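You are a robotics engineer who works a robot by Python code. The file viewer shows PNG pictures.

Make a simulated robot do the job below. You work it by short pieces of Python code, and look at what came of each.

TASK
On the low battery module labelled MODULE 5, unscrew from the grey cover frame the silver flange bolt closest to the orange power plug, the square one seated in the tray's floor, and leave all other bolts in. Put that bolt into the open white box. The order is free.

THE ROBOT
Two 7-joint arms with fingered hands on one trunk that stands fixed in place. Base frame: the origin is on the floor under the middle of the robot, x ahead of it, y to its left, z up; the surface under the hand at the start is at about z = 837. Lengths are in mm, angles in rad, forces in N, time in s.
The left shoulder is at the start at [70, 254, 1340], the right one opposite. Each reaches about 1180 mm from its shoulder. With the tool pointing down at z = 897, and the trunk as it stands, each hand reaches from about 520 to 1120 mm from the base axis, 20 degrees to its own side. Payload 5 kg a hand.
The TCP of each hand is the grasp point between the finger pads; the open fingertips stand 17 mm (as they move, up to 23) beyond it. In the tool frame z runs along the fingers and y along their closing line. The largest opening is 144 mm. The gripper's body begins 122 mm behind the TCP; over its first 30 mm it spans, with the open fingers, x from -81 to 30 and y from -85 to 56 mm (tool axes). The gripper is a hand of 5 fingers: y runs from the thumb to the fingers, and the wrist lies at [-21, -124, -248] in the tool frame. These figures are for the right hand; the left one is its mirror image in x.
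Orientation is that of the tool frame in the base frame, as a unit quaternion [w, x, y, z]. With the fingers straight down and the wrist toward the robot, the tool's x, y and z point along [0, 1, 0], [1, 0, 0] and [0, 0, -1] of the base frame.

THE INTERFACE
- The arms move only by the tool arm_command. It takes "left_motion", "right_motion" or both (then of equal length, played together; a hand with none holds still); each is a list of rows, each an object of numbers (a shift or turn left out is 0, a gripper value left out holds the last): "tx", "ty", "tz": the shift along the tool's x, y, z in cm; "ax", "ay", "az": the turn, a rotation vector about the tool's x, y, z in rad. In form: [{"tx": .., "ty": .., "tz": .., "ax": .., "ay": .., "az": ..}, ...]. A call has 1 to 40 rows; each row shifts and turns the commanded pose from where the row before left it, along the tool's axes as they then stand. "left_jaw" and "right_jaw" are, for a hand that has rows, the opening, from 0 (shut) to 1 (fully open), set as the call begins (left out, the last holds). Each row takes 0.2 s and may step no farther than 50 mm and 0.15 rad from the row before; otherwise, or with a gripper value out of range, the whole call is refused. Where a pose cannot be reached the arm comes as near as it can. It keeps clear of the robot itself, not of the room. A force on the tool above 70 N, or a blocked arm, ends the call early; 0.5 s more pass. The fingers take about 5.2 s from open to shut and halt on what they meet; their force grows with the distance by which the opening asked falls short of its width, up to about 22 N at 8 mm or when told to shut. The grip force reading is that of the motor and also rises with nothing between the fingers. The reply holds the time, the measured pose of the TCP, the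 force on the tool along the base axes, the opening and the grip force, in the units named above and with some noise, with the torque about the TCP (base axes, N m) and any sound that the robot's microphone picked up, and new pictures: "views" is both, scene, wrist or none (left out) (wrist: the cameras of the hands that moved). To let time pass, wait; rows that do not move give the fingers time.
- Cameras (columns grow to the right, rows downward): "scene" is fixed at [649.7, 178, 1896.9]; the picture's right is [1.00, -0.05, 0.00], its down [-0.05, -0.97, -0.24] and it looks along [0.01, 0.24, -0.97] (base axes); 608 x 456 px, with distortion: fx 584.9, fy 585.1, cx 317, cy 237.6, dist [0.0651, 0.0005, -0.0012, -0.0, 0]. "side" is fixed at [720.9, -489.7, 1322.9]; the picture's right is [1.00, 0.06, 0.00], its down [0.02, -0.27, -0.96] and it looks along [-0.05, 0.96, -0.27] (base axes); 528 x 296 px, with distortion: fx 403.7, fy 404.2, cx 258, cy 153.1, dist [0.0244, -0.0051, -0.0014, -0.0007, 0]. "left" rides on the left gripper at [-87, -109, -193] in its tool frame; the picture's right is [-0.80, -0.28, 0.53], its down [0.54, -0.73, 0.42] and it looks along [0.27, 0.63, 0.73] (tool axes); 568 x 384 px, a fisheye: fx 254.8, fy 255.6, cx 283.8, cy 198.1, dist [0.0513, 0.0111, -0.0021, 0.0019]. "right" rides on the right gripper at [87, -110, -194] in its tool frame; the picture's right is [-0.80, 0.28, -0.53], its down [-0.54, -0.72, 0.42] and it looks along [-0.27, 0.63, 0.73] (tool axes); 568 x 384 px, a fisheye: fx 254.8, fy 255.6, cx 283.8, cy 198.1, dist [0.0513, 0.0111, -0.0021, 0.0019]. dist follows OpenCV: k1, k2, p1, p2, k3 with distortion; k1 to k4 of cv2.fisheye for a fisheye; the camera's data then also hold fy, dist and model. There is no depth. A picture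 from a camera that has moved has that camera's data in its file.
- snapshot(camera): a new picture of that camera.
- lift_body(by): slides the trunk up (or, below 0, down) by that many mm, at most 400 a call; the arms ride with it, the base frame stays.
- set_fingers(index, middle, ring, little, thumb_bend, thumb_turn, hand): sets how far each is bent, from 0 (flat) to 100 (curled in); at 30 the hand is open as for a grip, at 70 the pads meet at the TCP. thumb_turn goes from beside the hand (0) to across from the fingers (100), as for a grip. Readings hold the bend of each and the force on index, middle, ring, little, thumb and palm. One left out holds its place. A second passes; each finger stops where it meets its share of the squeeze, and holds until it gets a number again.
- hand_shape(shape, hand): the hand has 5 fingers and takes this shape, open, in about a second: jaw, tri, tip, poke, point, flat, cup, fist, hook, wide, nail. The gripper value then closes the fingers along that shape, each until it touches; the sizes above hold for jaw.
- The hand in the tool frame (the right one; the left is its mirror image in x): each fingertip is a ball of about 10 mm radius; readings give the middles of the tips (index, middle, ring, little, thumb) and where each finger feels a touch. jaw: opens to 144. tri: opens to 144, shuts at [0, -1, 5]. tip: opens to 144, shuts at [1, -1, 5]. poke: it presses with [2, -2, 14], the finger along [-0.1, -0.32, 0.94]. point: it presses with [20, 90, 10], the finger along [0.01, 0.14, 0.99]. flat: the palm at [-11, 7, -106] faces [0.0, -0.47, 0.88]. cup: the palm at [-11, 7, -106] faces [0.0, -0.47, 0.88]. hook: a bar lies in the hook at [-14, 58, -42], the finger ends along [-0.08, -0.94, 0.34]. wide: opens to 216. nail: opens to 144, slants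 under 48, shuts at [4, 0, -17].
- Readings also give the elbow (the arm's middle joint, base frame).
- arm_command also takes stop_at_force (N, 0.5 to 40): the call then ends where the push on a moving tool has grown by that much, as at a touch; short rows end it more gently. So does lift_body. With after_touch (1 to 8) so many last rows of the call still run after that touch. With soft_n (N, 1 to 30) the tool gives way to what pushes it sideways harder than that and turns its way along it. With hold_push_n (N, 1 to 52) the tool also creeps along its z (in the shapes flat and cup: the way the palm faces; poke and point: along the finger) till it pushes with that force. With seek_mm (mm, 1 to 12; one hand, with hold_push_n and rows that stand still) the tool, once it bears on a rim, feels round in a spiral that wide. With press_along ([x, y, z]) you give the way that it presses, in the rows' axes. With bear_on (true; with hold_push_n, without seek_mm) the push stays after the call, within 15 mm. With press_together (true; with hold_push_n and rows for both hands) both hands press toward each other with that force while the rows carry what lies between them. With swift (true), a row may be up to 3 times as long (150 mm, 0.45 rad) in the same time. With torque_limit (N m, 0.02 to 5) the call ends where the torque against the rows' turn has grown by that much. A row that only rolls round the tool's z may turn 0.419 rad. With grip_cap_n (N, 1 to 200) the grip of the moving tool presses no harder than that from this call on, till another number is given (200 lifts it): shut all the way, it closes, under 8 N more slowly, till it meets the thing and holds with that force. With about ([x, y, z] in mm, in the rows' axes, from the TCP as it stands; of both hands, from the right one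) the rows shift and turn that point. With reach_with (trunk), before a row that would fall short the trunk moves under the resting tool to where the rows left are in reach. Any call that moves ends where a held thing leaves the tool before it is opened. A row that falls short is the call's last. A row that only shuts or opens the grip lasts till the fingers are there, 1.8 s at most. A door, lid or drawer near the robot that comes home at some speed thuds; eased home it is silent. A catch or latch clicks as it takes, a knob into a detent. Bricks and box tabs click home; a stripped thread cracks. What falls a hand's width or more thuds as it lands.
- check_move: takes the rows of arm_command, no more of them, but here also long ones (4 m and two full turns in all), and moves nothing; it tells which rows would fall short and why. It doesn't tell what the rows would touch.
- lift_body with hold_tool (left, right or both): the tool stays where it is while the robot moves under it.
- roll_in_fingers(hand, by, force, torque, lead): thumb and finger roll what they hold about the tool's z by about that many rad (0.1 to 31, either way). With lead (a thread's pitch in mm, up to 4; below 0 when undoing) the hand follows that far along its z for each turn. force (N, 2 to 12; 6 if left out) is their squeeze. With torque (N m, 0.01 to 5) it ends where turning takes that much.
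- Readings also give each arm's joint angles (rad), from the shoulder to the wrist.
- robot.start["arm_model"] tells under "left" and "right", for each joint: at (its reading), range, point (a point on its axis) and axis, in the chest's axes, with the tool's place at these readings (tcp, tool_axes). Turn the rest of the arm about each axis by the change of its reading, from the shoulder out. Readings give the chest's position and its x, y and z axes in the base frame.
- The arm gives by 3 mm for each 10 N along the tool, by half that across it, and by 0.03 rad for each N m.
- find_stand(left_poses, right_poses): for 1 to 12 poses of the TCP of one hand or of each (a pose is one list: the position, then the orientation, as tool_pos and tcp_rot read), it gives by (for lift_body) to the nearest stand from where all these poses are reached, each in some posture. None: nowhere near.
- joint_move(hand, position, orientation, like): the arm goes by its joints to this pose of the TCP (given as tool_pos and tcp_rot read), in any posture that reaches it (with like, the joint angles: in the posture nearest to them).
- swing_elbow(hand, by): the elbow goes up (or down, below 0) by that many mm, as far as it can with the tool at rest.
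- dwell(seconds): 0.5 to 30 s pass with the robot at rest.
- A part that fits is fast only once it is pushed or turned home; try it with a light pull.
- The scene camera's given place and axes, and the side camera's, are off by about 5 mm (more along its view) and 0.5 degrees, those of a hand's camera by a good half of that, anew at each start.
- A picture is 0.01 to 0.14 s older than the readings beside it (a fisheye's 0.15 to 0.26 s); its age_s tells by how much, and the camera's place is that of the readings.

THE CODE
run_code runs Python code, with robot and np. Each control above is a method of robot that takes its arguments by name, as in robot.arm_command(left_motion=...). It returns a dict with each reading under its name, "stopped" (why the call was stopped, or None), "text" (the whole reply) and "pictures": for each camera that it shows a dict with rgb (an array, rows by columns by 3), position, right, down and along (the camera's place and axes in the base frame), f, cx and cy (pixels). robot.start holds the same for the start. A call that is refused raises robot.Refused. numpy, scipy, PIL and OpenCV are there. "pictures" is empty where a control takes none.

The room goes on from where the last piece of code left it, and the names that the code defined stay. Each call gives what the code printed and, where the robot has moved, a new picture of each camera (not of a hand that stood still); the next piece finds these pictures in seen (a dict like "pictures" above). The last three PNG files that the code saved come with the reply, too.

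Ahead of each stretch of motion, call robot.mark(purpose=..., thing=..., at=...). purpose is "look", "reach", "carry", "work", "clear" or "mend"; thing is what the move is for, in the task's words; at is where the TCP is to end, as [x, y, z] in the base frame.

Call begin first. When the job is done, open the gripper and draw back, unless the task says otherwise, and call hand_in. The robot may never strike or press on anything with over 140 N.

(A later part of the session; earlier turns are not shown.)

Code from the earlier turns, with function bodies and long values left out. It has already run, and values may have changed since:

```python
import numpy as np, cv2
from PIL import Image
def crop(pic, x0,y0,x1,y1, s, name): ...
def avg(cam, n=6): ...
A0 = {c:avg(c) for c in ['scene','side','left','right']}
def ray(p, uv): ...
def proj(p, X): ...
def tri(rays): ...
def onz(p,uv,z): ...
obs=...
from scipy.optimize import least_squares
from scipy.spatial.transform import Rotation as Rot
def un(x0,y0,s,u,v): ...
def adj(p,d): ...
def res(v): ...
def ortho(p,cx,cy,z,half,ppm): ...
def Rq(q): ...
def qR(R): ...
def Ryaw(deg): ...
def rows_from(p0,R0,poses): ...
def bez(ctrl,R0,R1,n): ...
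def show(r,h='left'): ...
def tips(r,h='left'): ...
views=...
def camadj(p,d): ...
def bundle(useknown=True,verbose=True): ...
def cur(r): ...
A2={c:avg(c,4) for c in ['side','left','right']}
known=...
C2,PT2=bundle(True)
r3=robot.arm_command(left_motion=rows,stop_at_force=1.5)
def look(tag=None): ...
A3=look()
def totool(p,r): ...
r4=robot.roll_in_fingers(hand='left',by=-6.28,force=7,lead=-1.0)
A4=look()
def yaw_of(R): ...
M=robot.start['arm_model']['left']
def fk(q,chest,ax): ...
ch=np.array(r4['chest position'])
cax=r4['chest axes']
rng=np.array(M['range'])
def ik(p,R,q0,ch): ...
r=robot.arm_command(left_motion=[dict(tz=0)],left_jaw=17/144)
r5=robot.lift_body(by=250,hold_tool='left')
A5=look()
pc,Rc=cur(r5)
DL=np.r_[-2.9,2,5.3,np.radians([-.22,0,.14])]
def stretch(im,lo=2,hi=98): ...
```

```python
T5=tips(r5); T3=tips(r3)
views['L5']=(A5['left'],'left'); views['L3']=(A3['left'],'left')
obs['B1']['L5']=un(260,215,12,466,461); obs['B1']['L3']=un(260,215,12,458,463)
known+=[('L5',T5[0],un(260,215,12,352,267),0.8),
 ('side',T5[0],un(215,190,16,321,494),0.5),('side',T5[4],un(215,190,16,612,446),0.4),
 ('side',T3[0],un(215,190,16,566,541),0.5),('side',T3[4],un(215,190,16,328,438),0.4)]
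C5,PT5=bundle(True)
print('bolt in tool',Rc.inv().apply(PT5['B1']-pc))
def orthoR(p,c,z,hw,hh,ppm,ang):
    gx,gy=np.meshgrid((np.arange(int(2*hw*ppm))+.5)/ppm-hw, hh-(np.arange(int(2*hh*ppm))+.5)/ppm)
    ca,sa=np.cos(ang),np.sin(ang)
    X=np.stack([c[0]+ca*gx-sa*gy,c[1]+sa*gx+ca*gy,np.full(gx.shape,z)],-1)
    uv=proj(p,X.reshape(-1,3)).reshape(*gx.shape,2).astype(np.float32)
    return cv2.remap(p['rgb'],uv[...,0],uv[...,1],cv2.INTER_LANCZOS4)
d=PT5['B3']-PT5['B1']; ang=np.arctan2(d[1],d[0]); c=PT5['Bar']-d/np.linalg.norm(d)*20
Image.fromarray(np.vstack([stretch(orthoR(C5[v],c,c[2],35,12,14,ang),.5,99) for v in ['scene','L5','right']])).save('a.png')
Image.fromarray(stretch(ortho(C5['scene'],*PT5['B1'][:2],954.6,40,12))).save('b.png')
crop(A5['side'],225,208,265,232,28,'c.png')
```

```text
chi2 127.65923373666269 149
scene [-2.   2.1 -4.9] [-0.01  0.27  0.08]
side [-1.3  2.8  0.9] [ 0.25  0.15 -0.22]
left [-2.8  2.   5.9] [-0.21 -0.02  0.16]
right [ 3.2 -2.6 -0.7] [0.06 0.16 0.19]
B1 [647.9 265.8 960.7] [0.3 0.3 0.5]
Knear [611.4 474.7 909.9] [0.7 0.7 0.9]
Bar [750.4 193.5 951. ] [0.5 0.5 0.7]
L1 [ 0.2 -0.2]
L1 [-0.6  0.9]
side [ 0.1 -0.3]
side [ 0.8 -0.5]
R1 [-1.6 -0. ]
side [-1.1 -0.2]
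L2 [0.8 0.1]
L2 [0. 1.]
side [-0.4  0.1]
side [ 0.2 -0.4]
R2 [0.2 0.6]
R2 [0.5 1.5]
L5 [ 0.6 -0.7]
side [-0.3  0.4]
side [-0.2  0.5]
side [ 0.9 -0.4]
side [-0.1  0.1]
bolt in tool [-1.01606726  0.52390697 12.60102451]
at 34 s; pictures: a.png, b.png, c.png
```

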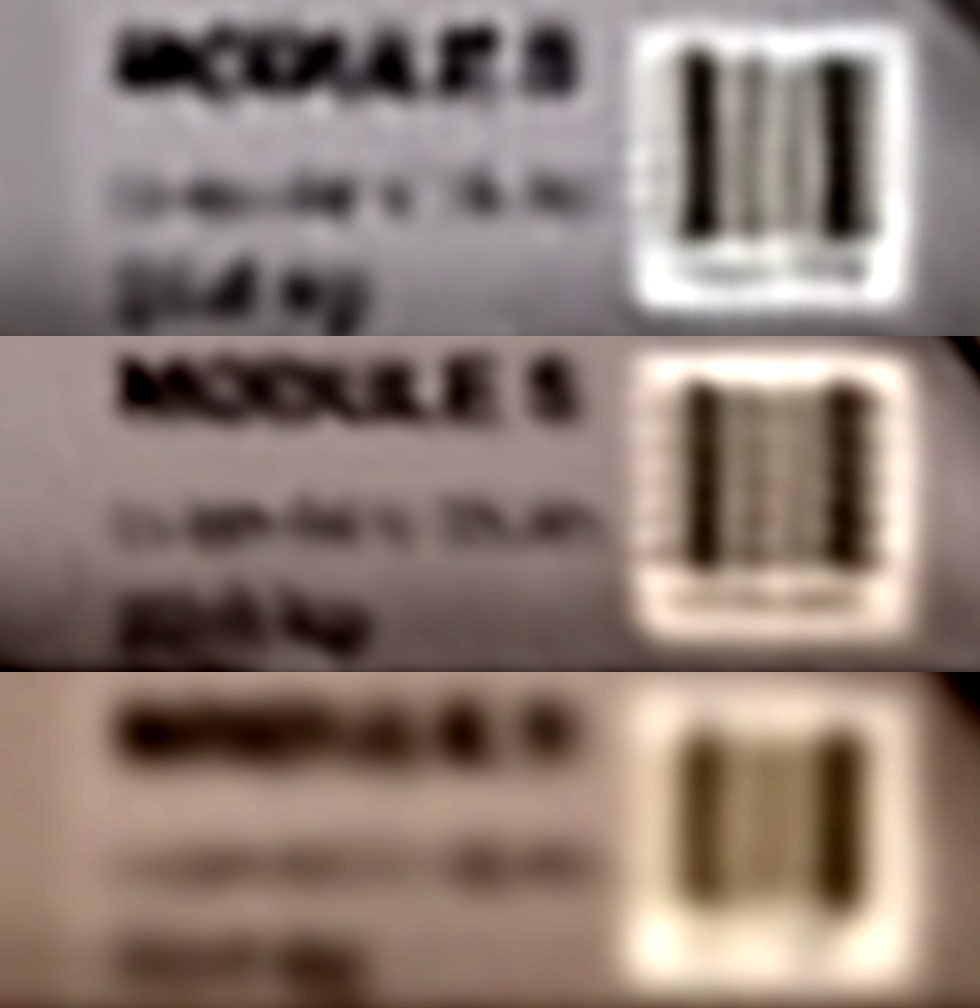

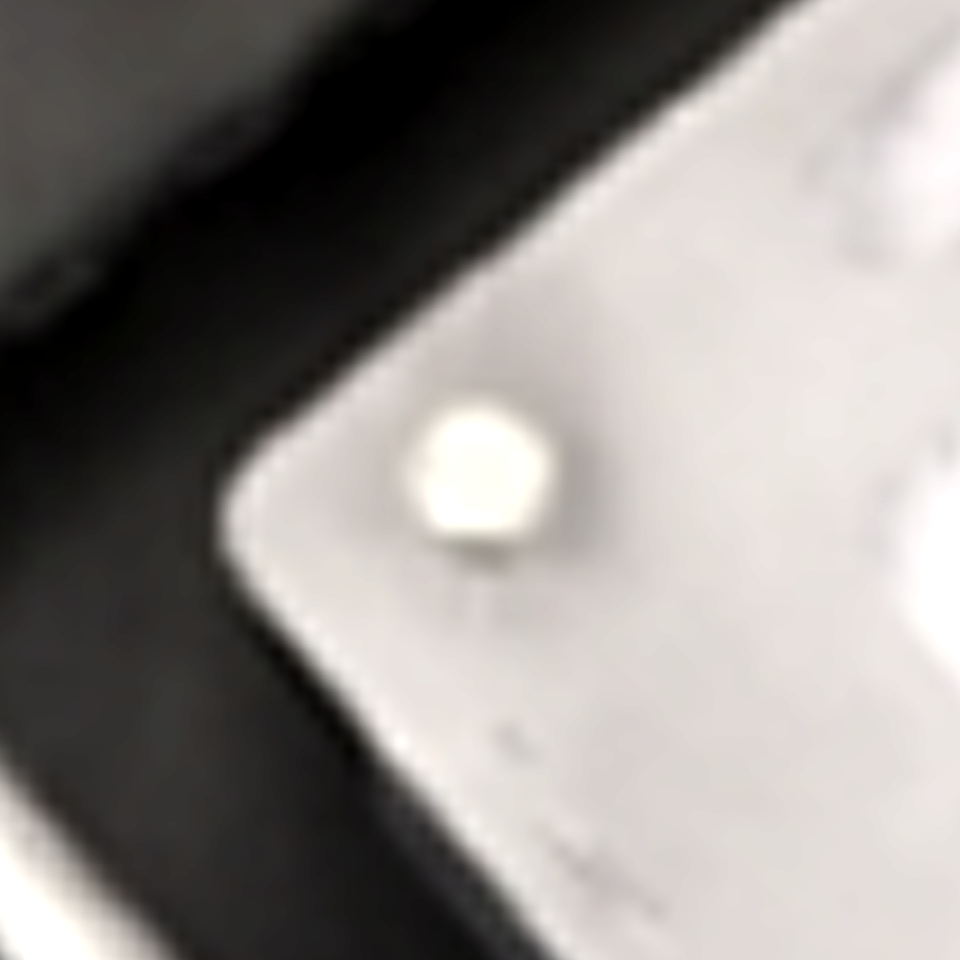

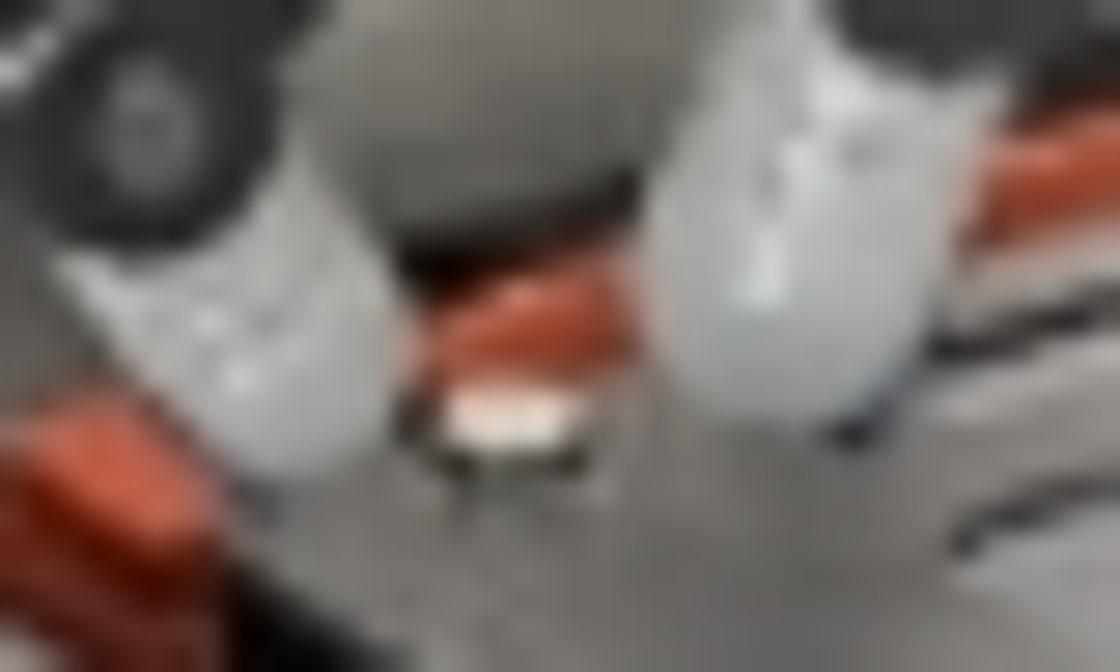

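```python
B=PT5['B1'].copy(); pin=np.array([-0.6,-1.0,0])
def gp(yaw,z):
    R=Ryaw(yaw); g=B-R.apply(pin); g[2]=z; return g,R
def brief(r):
    pc,Rc=cur(r)
    print('t',r['time_s'],'stop',r['stopped'],'\n pos',pc,'yaw %.1f'%yaw_of(Rc),'z-axis',Rc.apply([0,0,1]).round(3),'bolt in tool',Rc.inv().apply(B-pc).round(1),'\n F',r['left_ft_force'],r.get('left_mean force'),'T',r['left_wrist_torque'],'open',r['left_opening'],'grip',r['left_finger_force'],'ff',r['left_finger forces'],'\n tips',r['left_fingertips'][0],r['left_fingertips'][4],'touch',r.get('left_touch'),[l for l in r['text'].split('\n') if 'sound' in l or 'heard' in l])
g,Rg=gp(-138,972.0)
robot.mark(purpose='reach',thing='silver flange bolt closest to the orange power plug',at=[float(g[0]),float(g[1]),970.0])
rows=rows_from(pc,Rc,bez([pc,g],Rc,Rg,5))+[dict(tz=.05)]*8
r6=robot.arm_command(left_motion=rows,stop_at_force=1.8); brief(r6)
A6=look()
Image.fromarray(stretch(ortho(camadj(A6['left'],DL),*B,15,24))).save('c.png')
```

```text
t 36.9 stop stopped in row 11 (left hand): the force on the tool changed by as much as was asked; the commanded pose now lies on the row's line, as far along as the tool got 
 pos [647.8 264.7 971.5] yaw -138.4 z-axis [-0.004  0.002 -1.   ] bolt in tool [-0.7 -0.8 10.8] 
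 F [0.6, 0.4, 1.4] None T [0.02, -0.01, -0.04] open 15.9 grip 0.0 ff [0.0, 0.1, 0.0, 0.1, 0.5, 0.0] 
 tips [-1.0, 17.8, 6.7] [-0.1, -20.6, 4.9] touch [None, None, None, None, [-5.3, -24.5, 18.3]] []
at 37 s; pictures: scene, left, side, a.png, b.png, c.png
```

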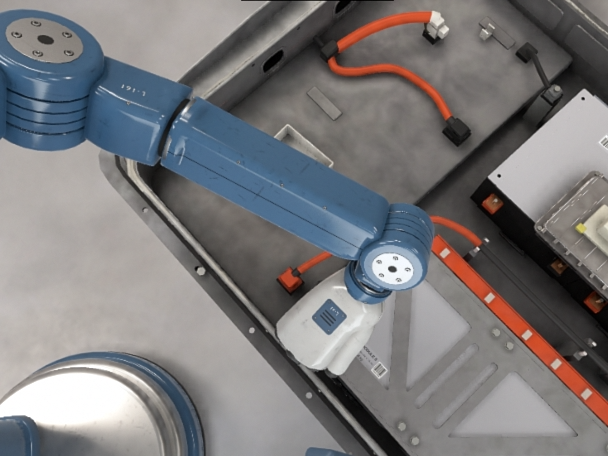

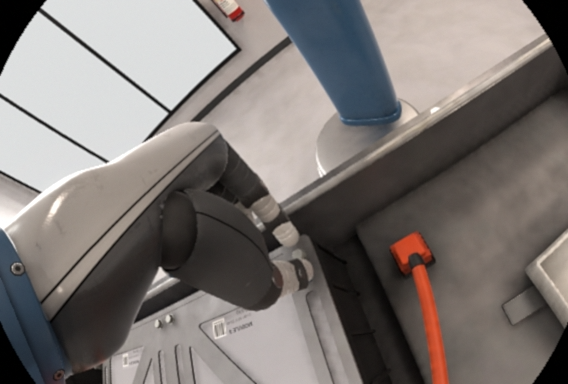

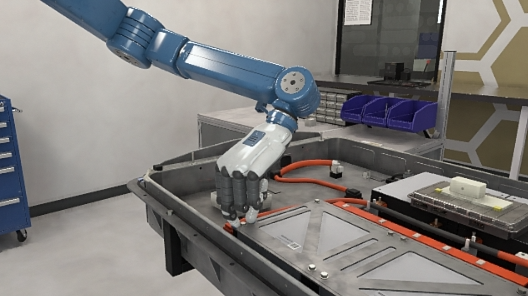

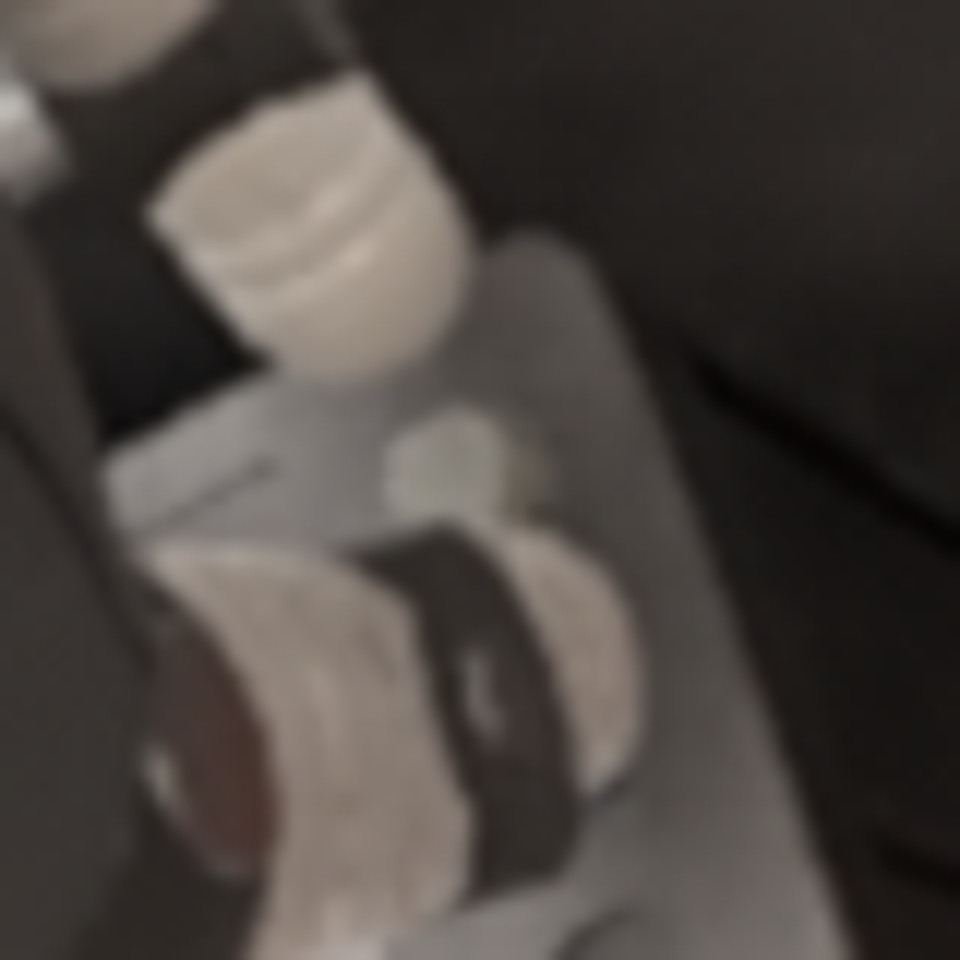

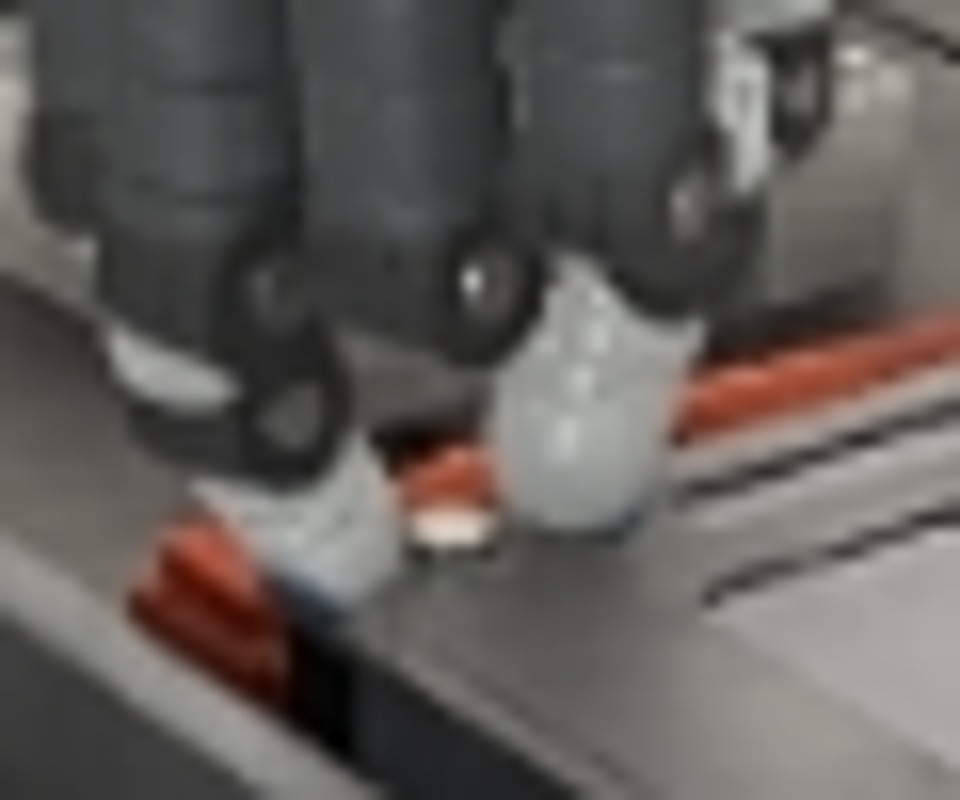

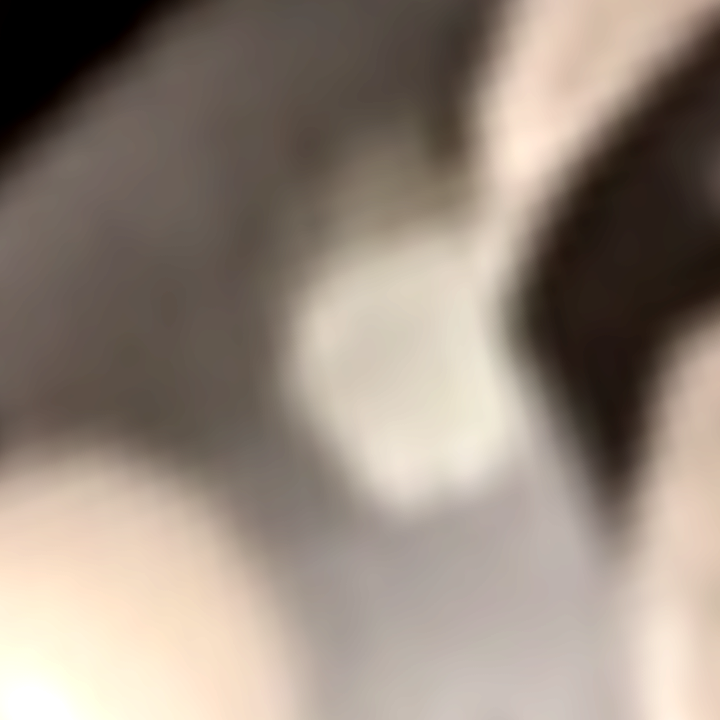

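```python
LT=totool(C5['L5'],r5)
print('bolt',[onz(LT,un(260,215,12,447,470),z).round(1) for z in (10.8,12)],'index',onz(LT,un(260,215,12,350,267),6.7).round(1),'thumb',onz(LT,un(260,215,12,494,672),4.9).round(1))
robot.mark(purpose='work',thing='silver flange bolt closest to the orange power plug',at=[648,265,971])
r7=robot.arm_command(left_motion=[dict(tx=.04,ty=-.03)]+[dict(tz=0)]*6,left_jaw=0,grip_cap_n=9,hold_push_n=4); brief(r7)
A7=look()
```

```text
bolt [array([-0.1, -0.5, 10.8]), array([ 0.4,  0.1, 12. ])] index [-0.  17.6  6.7] thumb [ -0.5 -20.1   4.9]
t 39.4 stop None 
 pos [648.7 265.8 971.6] yaw -138.3 z-axis [-0.004  0.002 -1.   ] bolt in tool [-0.5  0.6 10.9] 
 F [-0.1, 1.5, 3.4] [0.31, 1.39, 4.33] T [0.03, 0.01, 0.02] open 5.2 grip 4.6 ff [2.8, 0.0, 0.1, 0.0, 3.5, 0.1] 
 tips [-2.1, 9.2, 5.0] [-0.1, -10.3, 3.0] touch [[-1.6, 4.5, 10.5], None, None, None, [-0.6, -5.4, 11.3]] []
at 39 s; pictures: scene, left, side, a.png, b.png, c.png
```

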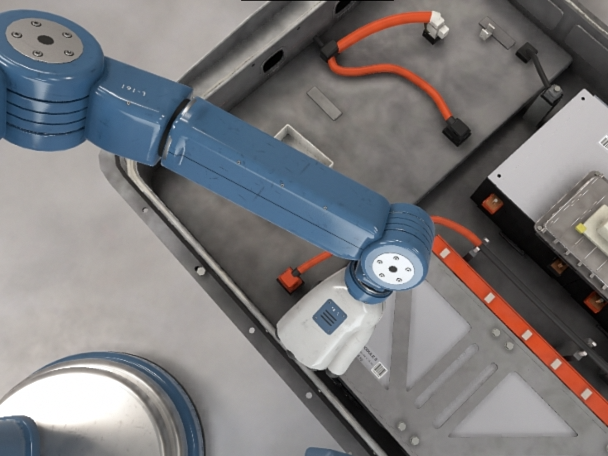

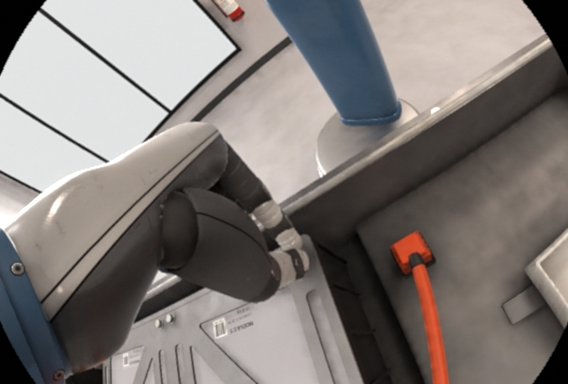

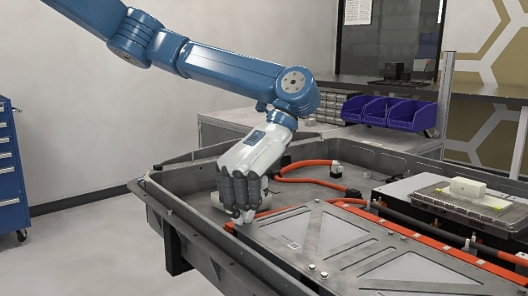

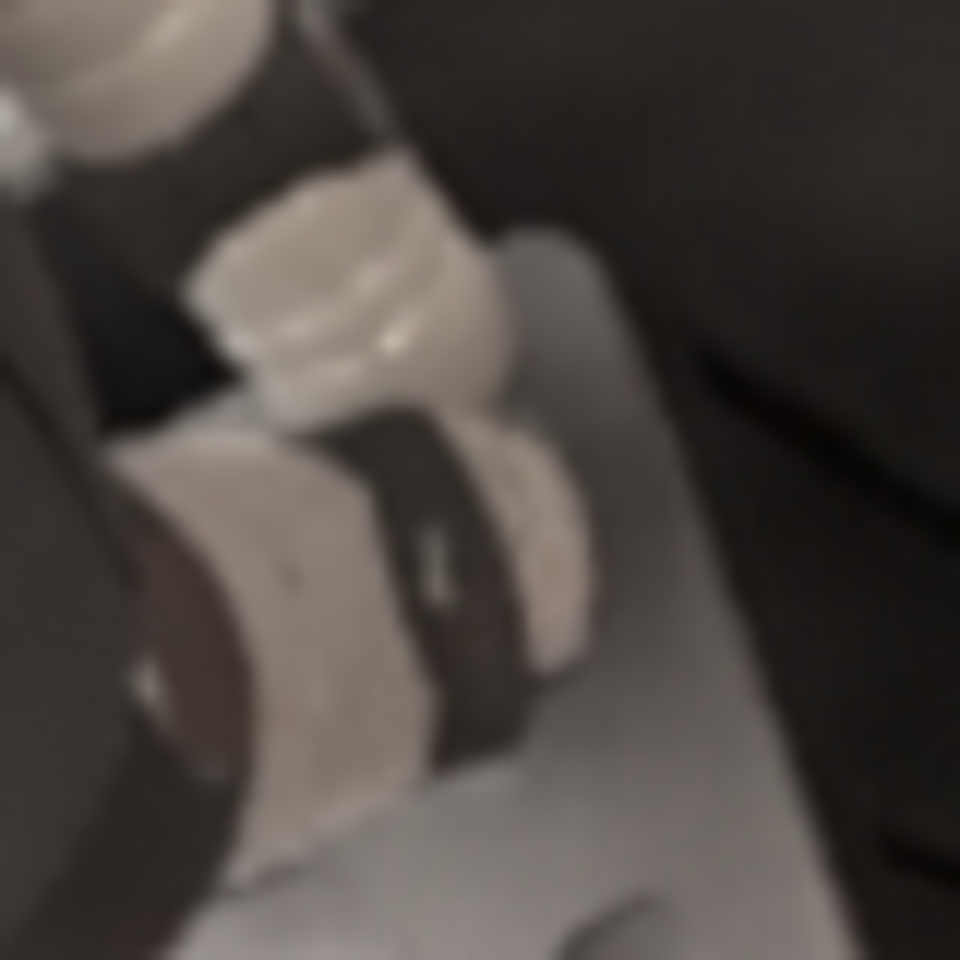

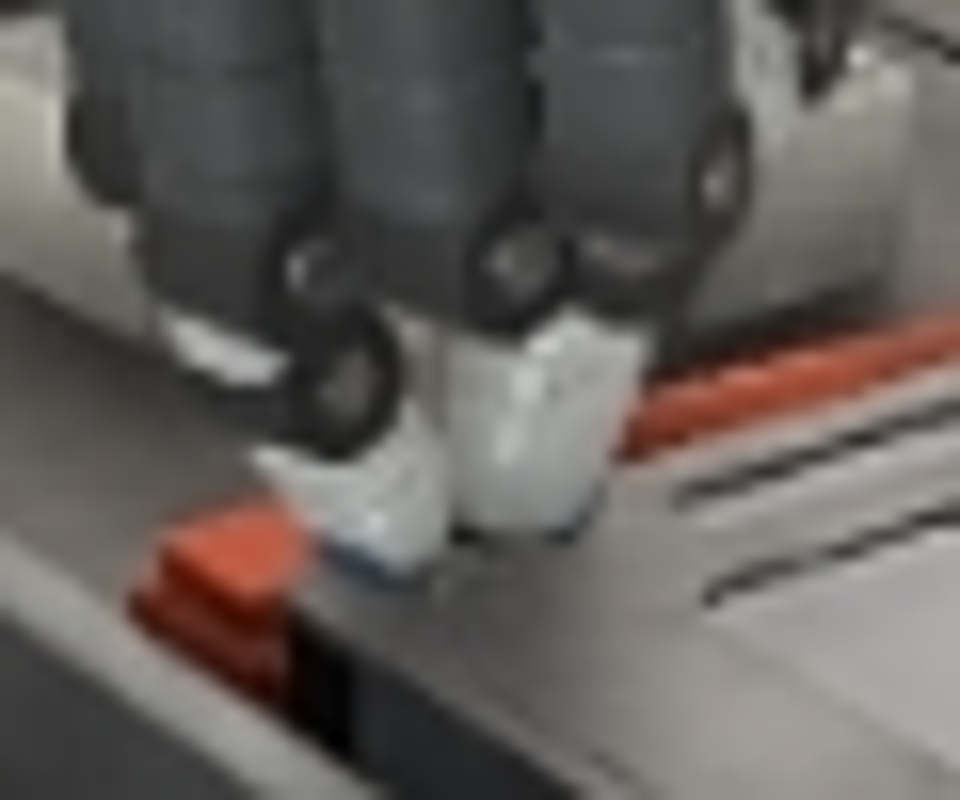

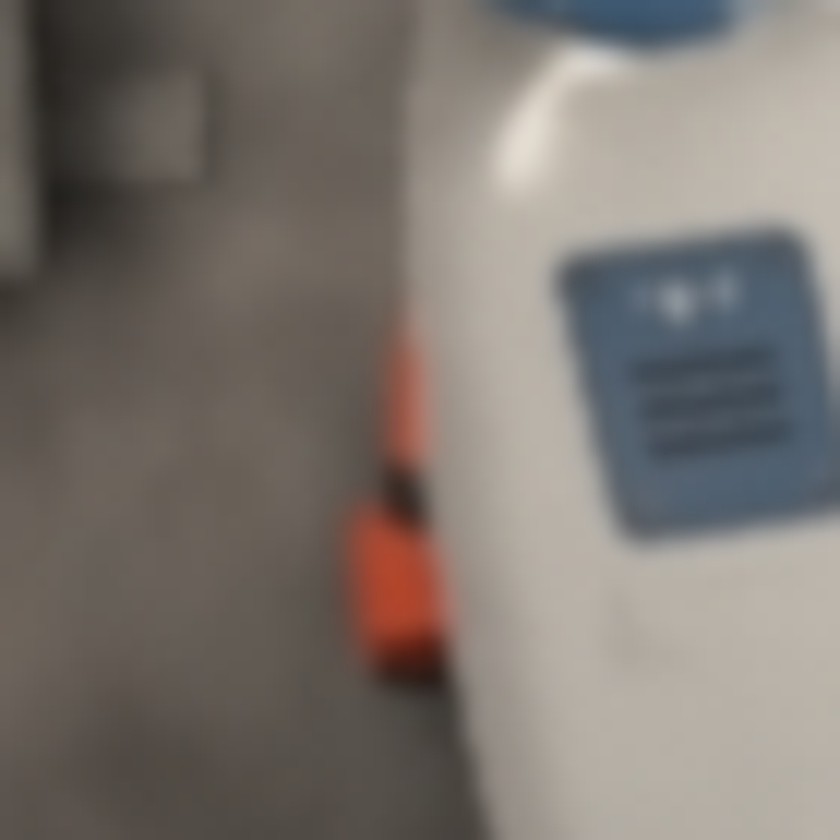

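```python
n=18
r8=robot.arm_command(left_motion=[dict(tz=0)]*2+[dict(az=-np.radians(150)/n)]*n,hold_push_n=8,about=[-1.0,-0.4,0]); brief(r8)
A8=look()
```

```text
t 43.9 stop None 
 pos [648.6 266.2 971.5] yaw 11.8 z-axis [ 0.002 -0.001 -1.   ] bolt in tool [-0.2 -0.8 10.8] 
 F [-0.2, 0.3, 9.0] None T [0.04, 0.01, -0.01] open 5.4 grip 7.6 ff [6.2, 0.0, 0.0, 0.1, 7.3, 0.0] 
 tips [-2.1, 9.2, 5.0] [2.0, -9.2, 3.1] touch [[-1.2, 4.3, 8.9], None, None, None, [-0.2, -5.2, 10.8]] []
at 44 s; pictures: scene, left, side, a.png, b.png, c.png
```

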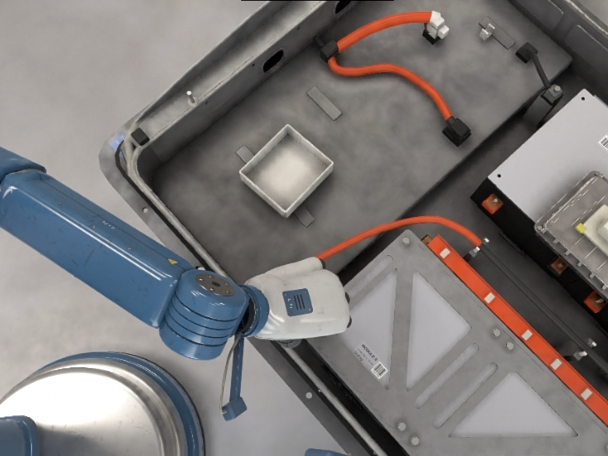

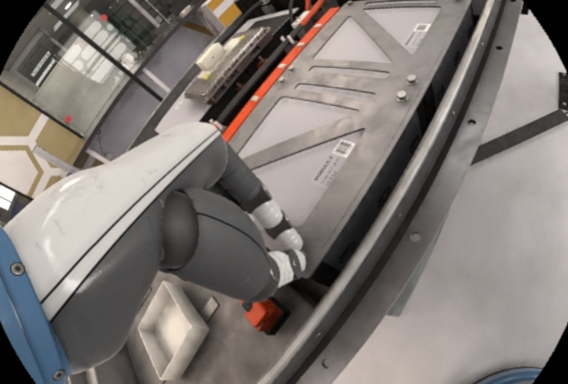

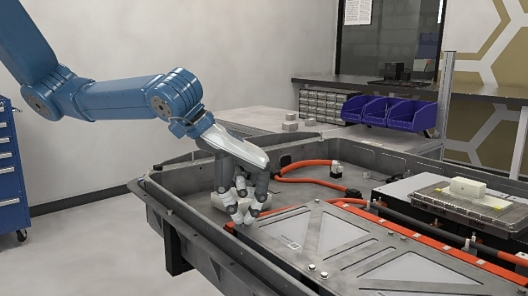

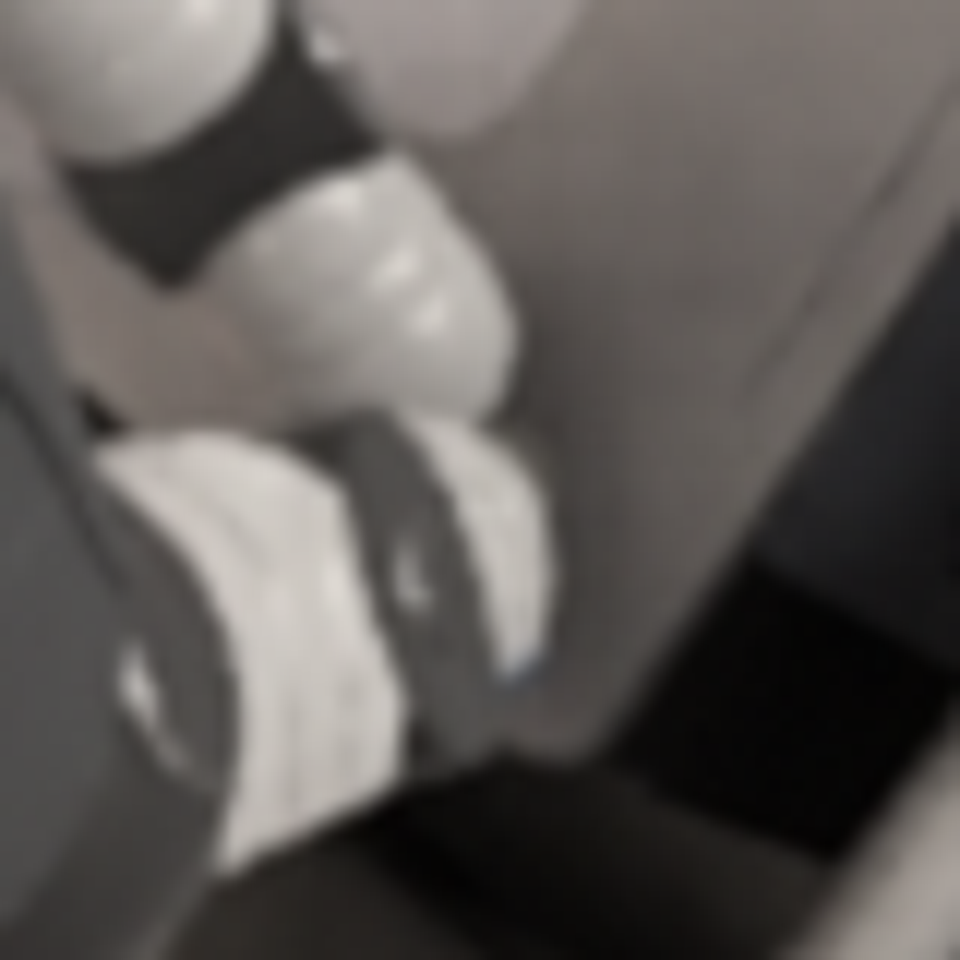

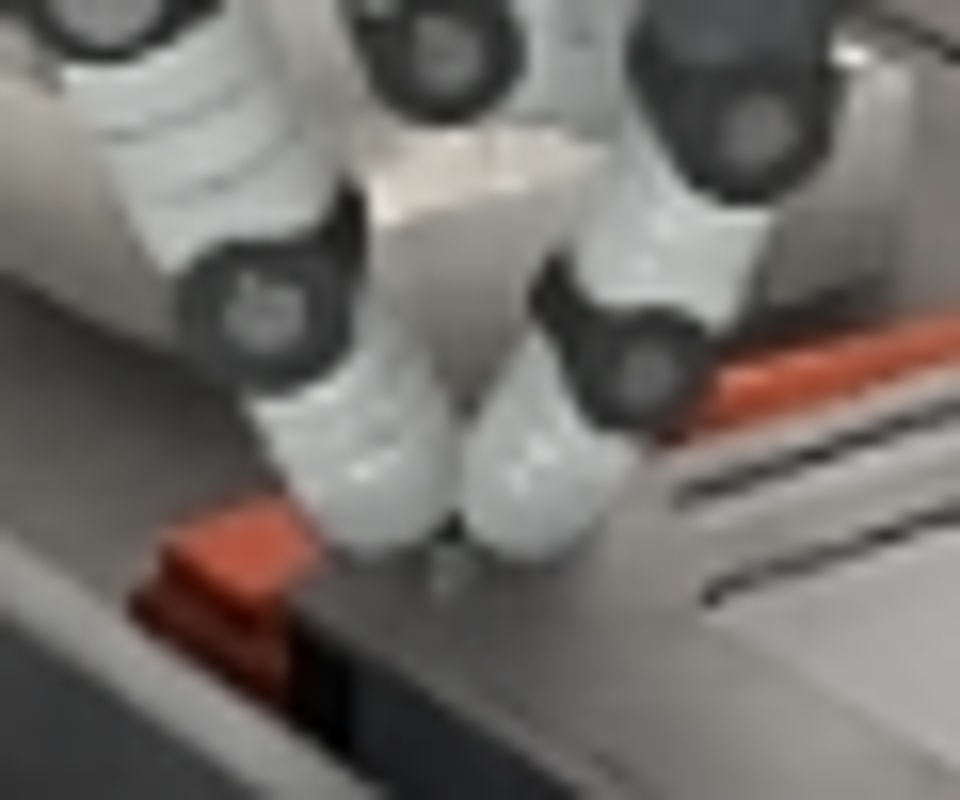

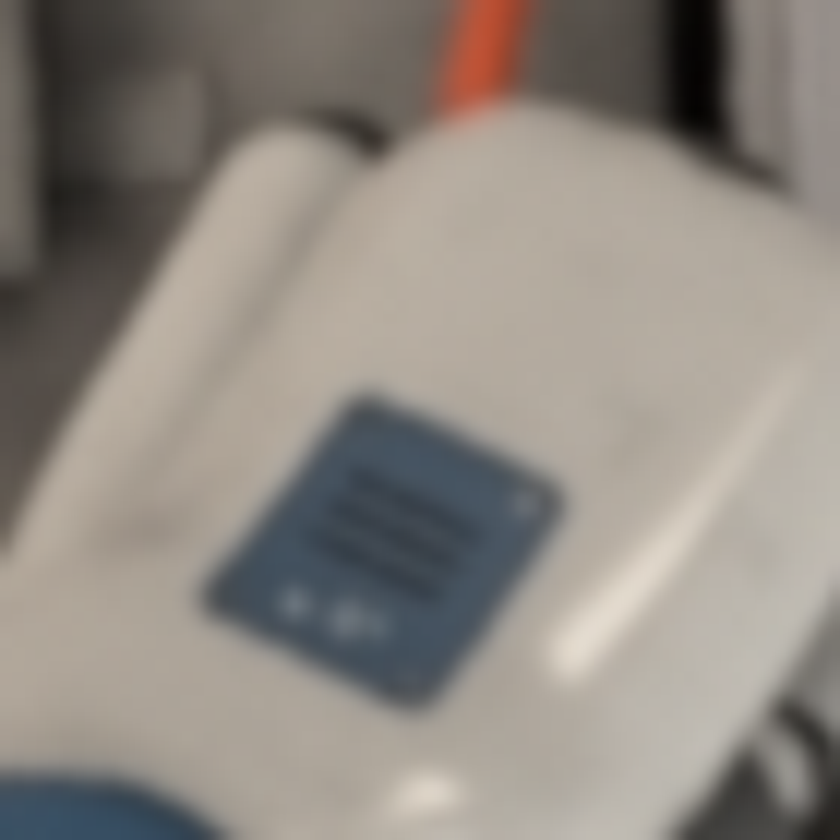

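```python
def prof(tot,n):
    w=np.ones(n); w[0]=w[-1]=.35; w[1]=w[-2]=.75
    return list(np.radians(tot)*w/w.sum())
rows=[dict(tz=-.25),dict(tz=-.3),dict(tz=0)]+[dict(az=float(a)) for a in prof(180,13)]
r9=robot.arm_command(left_motion=rows,left_jaw=16/144); brief(r9)
A9=look()
DL=np.r_[-2.8,2,5.9,np.radians([-.21,-.02,.16])]
def oL(A,z=None,half=12): 
    im=ortho(camadj(A['left'],DL),B[0],B[1],B[2] if z is None else z,half,16); return stretch(im,2,90)
Image.fromarray(np.hstack([oL(A5),oL(A6),oL(A9)])).save('c.png')
```

```text
t 47.7 stop None 
 pos [647.3 265.4 973.1] yaw -168.1 z-axis [-0.001 -0.002 -1.   ] bolt in tool [-0.3 -0.7 12.4] 
 F [-0.6, 0.7, -0.8] None T [-0.05, 0.02, -0.05] open 17.9 grip 0.1 ff [0.1, 0.0, 0.0, 0.0, 0.0, 0.0] 
 tips [-0.1, 18.1, 5.7] [0.0, -18.2, 3.2] touch None []
at 48 s; pictures: scene, left, side, a.png, b.png, c.png
```

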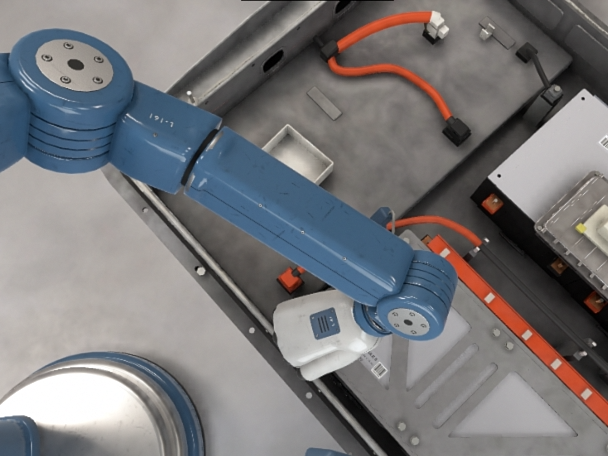

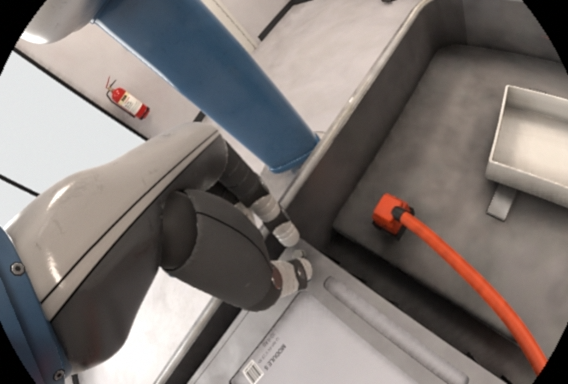

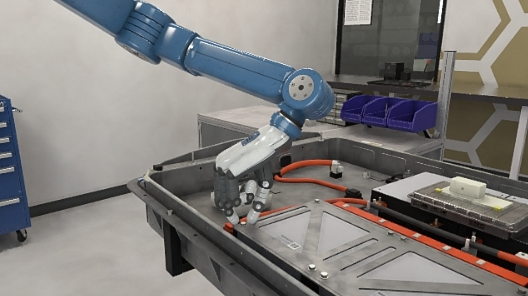

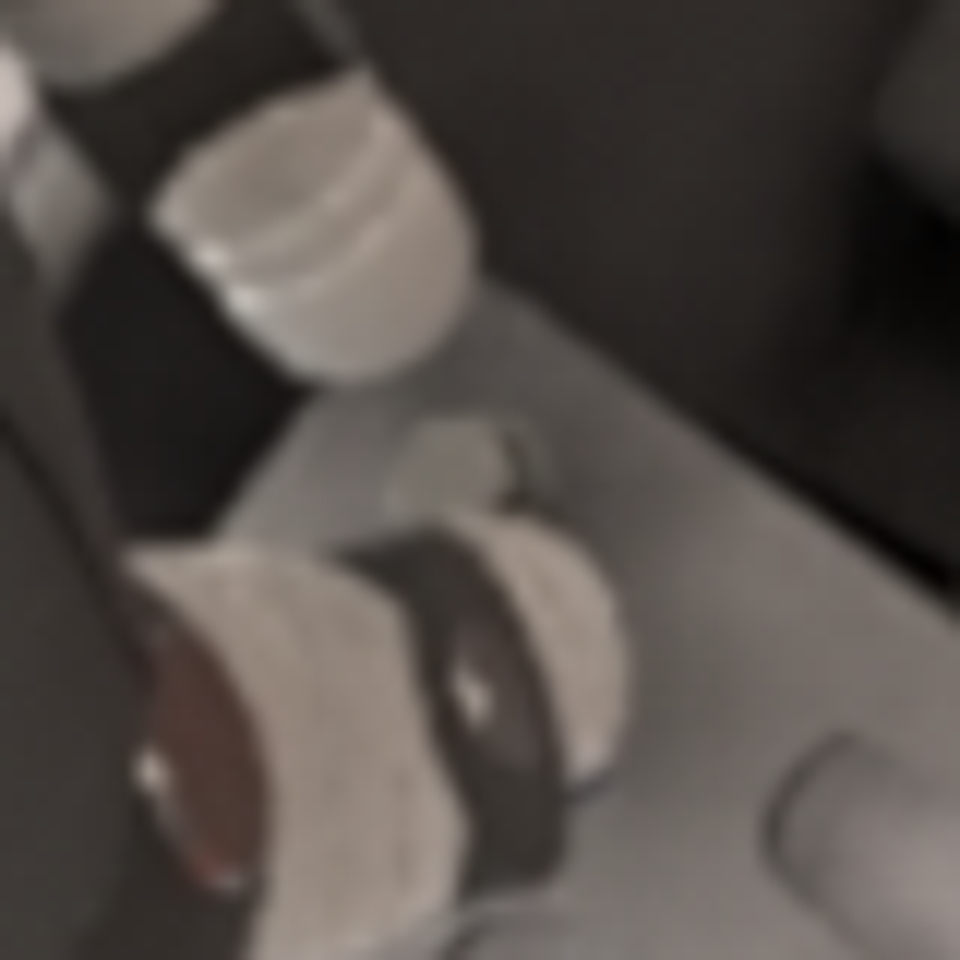

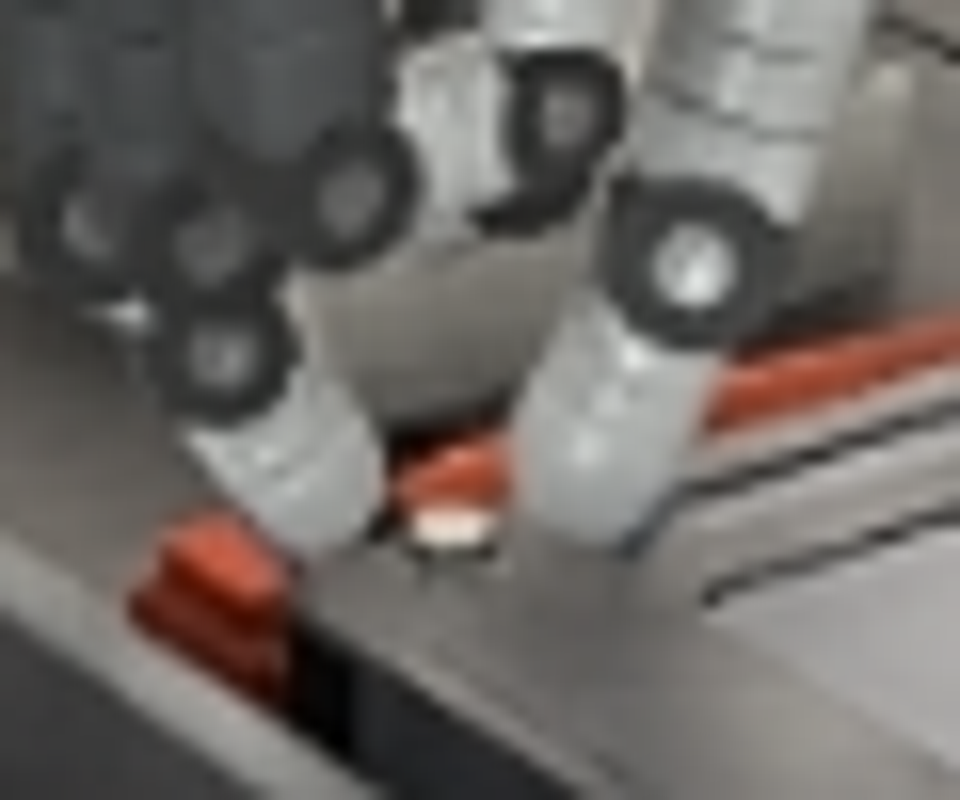

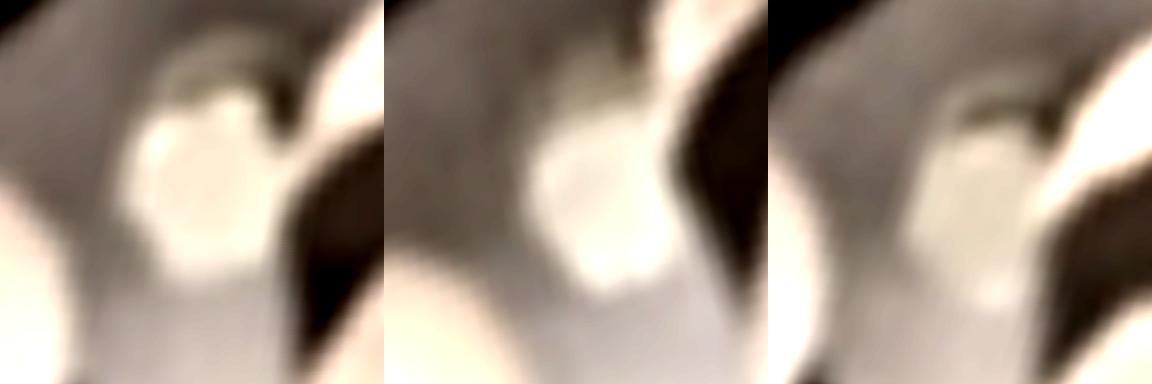

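```python
np.set_printoptions(linewidth=200,suppress=True)
for nm,A in [('A0',A0),('A2',A2),('A5',A5),('A9',A9)]:
    print(nm); print(A['side']['f32'][219:228,238:248,1].round().astype(int))
def sidestrip(As,name='a.png'):
    Image.fromarray(np.hstack([cv2.resize(A['side']['rgb'][213:231,235:251],None,fx=22,fy=22,interpolation=cv2.INTER_CUBIC) for A in As])).save(name)
sidestrip([A0,A2,A5,A9])
```

```text
A0
[[ 37  37  60  83  92  85  75  69  67  65]
 [ 50  56  90  82  71  66  65  58  55  74]
 [ 41  37  70 104 121 123 104  88 102 131]
 [ 34  27  79 196 212 212 210 173 142 152]
 [ 39  80 114 189 222 218 210 146 138 151]
 [162 157 109  78 106  86  90 102 143 150]
 [156 156 138  96  87  83 104 140 158 149]
 [154 153 138 115 114 105 108 130 146 147]
 [154 153 149 147 147 150 147 148 152 151]]
A2
[[ 39  40  66  90  98  92  90 142 175 174]
 [ 53  56  92  85  74  69  74 119 170 171]
 [ 43  38  72 104 118 119  96  97 155 159]
 [ 36  28  78 189 202 203 201 162 147 150]
 [ 34  64  98 180 213 212 205 130 105 127]
 [112 114  86  70  96  74  78  79 113 119]
 [113 118 117  84  76  73  94 126 137 120]
 [115 116 114 100 103  92  96 111 120 121]
 [117 116 119 123 126 126 123 120 124 121]]
A5
[[157 125  71  93  95  84  72  68  65  92]
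 [154 140  96  84  71  65  64  59  56  74]
 [155 118  68  99 114 112  94  80  92 104]
 [150  66  67 178 189 190 195 151 113 120]
 [126  57  84 167 200 198 192 116 104 117]
 [106 106  72  54 102  89  78  55 110 112]
 [108 115 115  76  87  88  95 107 127 109]
 [110 110 108  91 107 101  93 100 108 106]
 [112 110 108 106 111 108 104 102 107 104]]
A9
[[149  39  64  89  96  87  78  76  97 144]
 [149  77  92  84  72  67  68  63  76 134]
 [122  43  66 100 114 115  96  78  91 128]
 [ 52  21  71 183 196 196 199 152 109 118]
 [ 32  58  88 172 206 204 196 116 101 113]
 [101 106  72  58 101  88  77  52 106 108]
 [102 110 112  77  85  88  93 106 125 104]
 [105 108 106  92 108 100  92  99 103 100]
 [109 110 109 109 114 110 104 100 102  98]]
at 48 s; pictures: a.png
```

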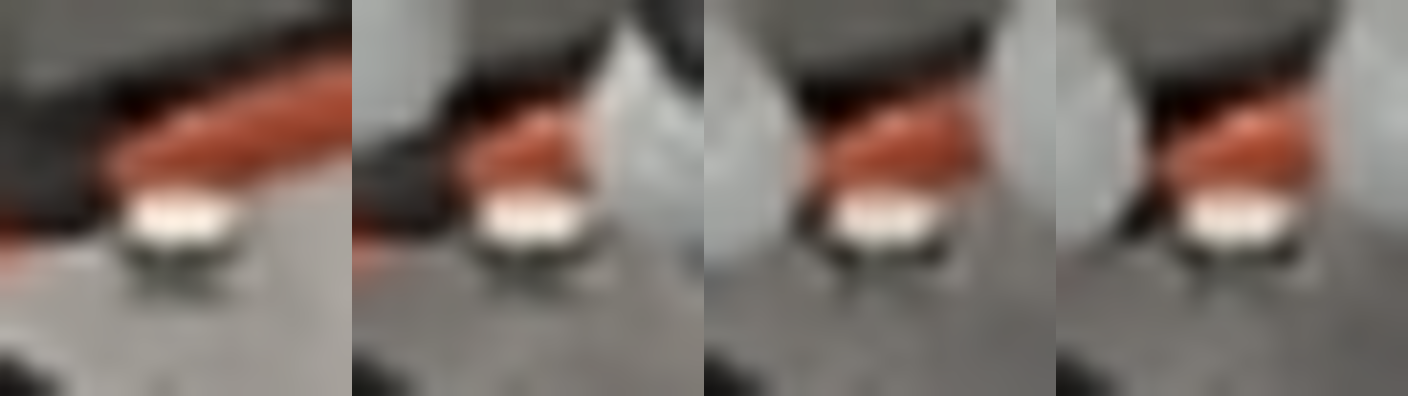

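```python
ims=[]
for z in (940,960,980):
    row=[orthoR(C5[v],np.array([600,240]),z,60,50,2.6,ang) for v in ['scene','left','L1','side']]
    ims.append(np.hstack(row))
Image.fromarray(np.vstack(ims)).save('a.png')
```

```text
at 48 s; pictures: a.png
```

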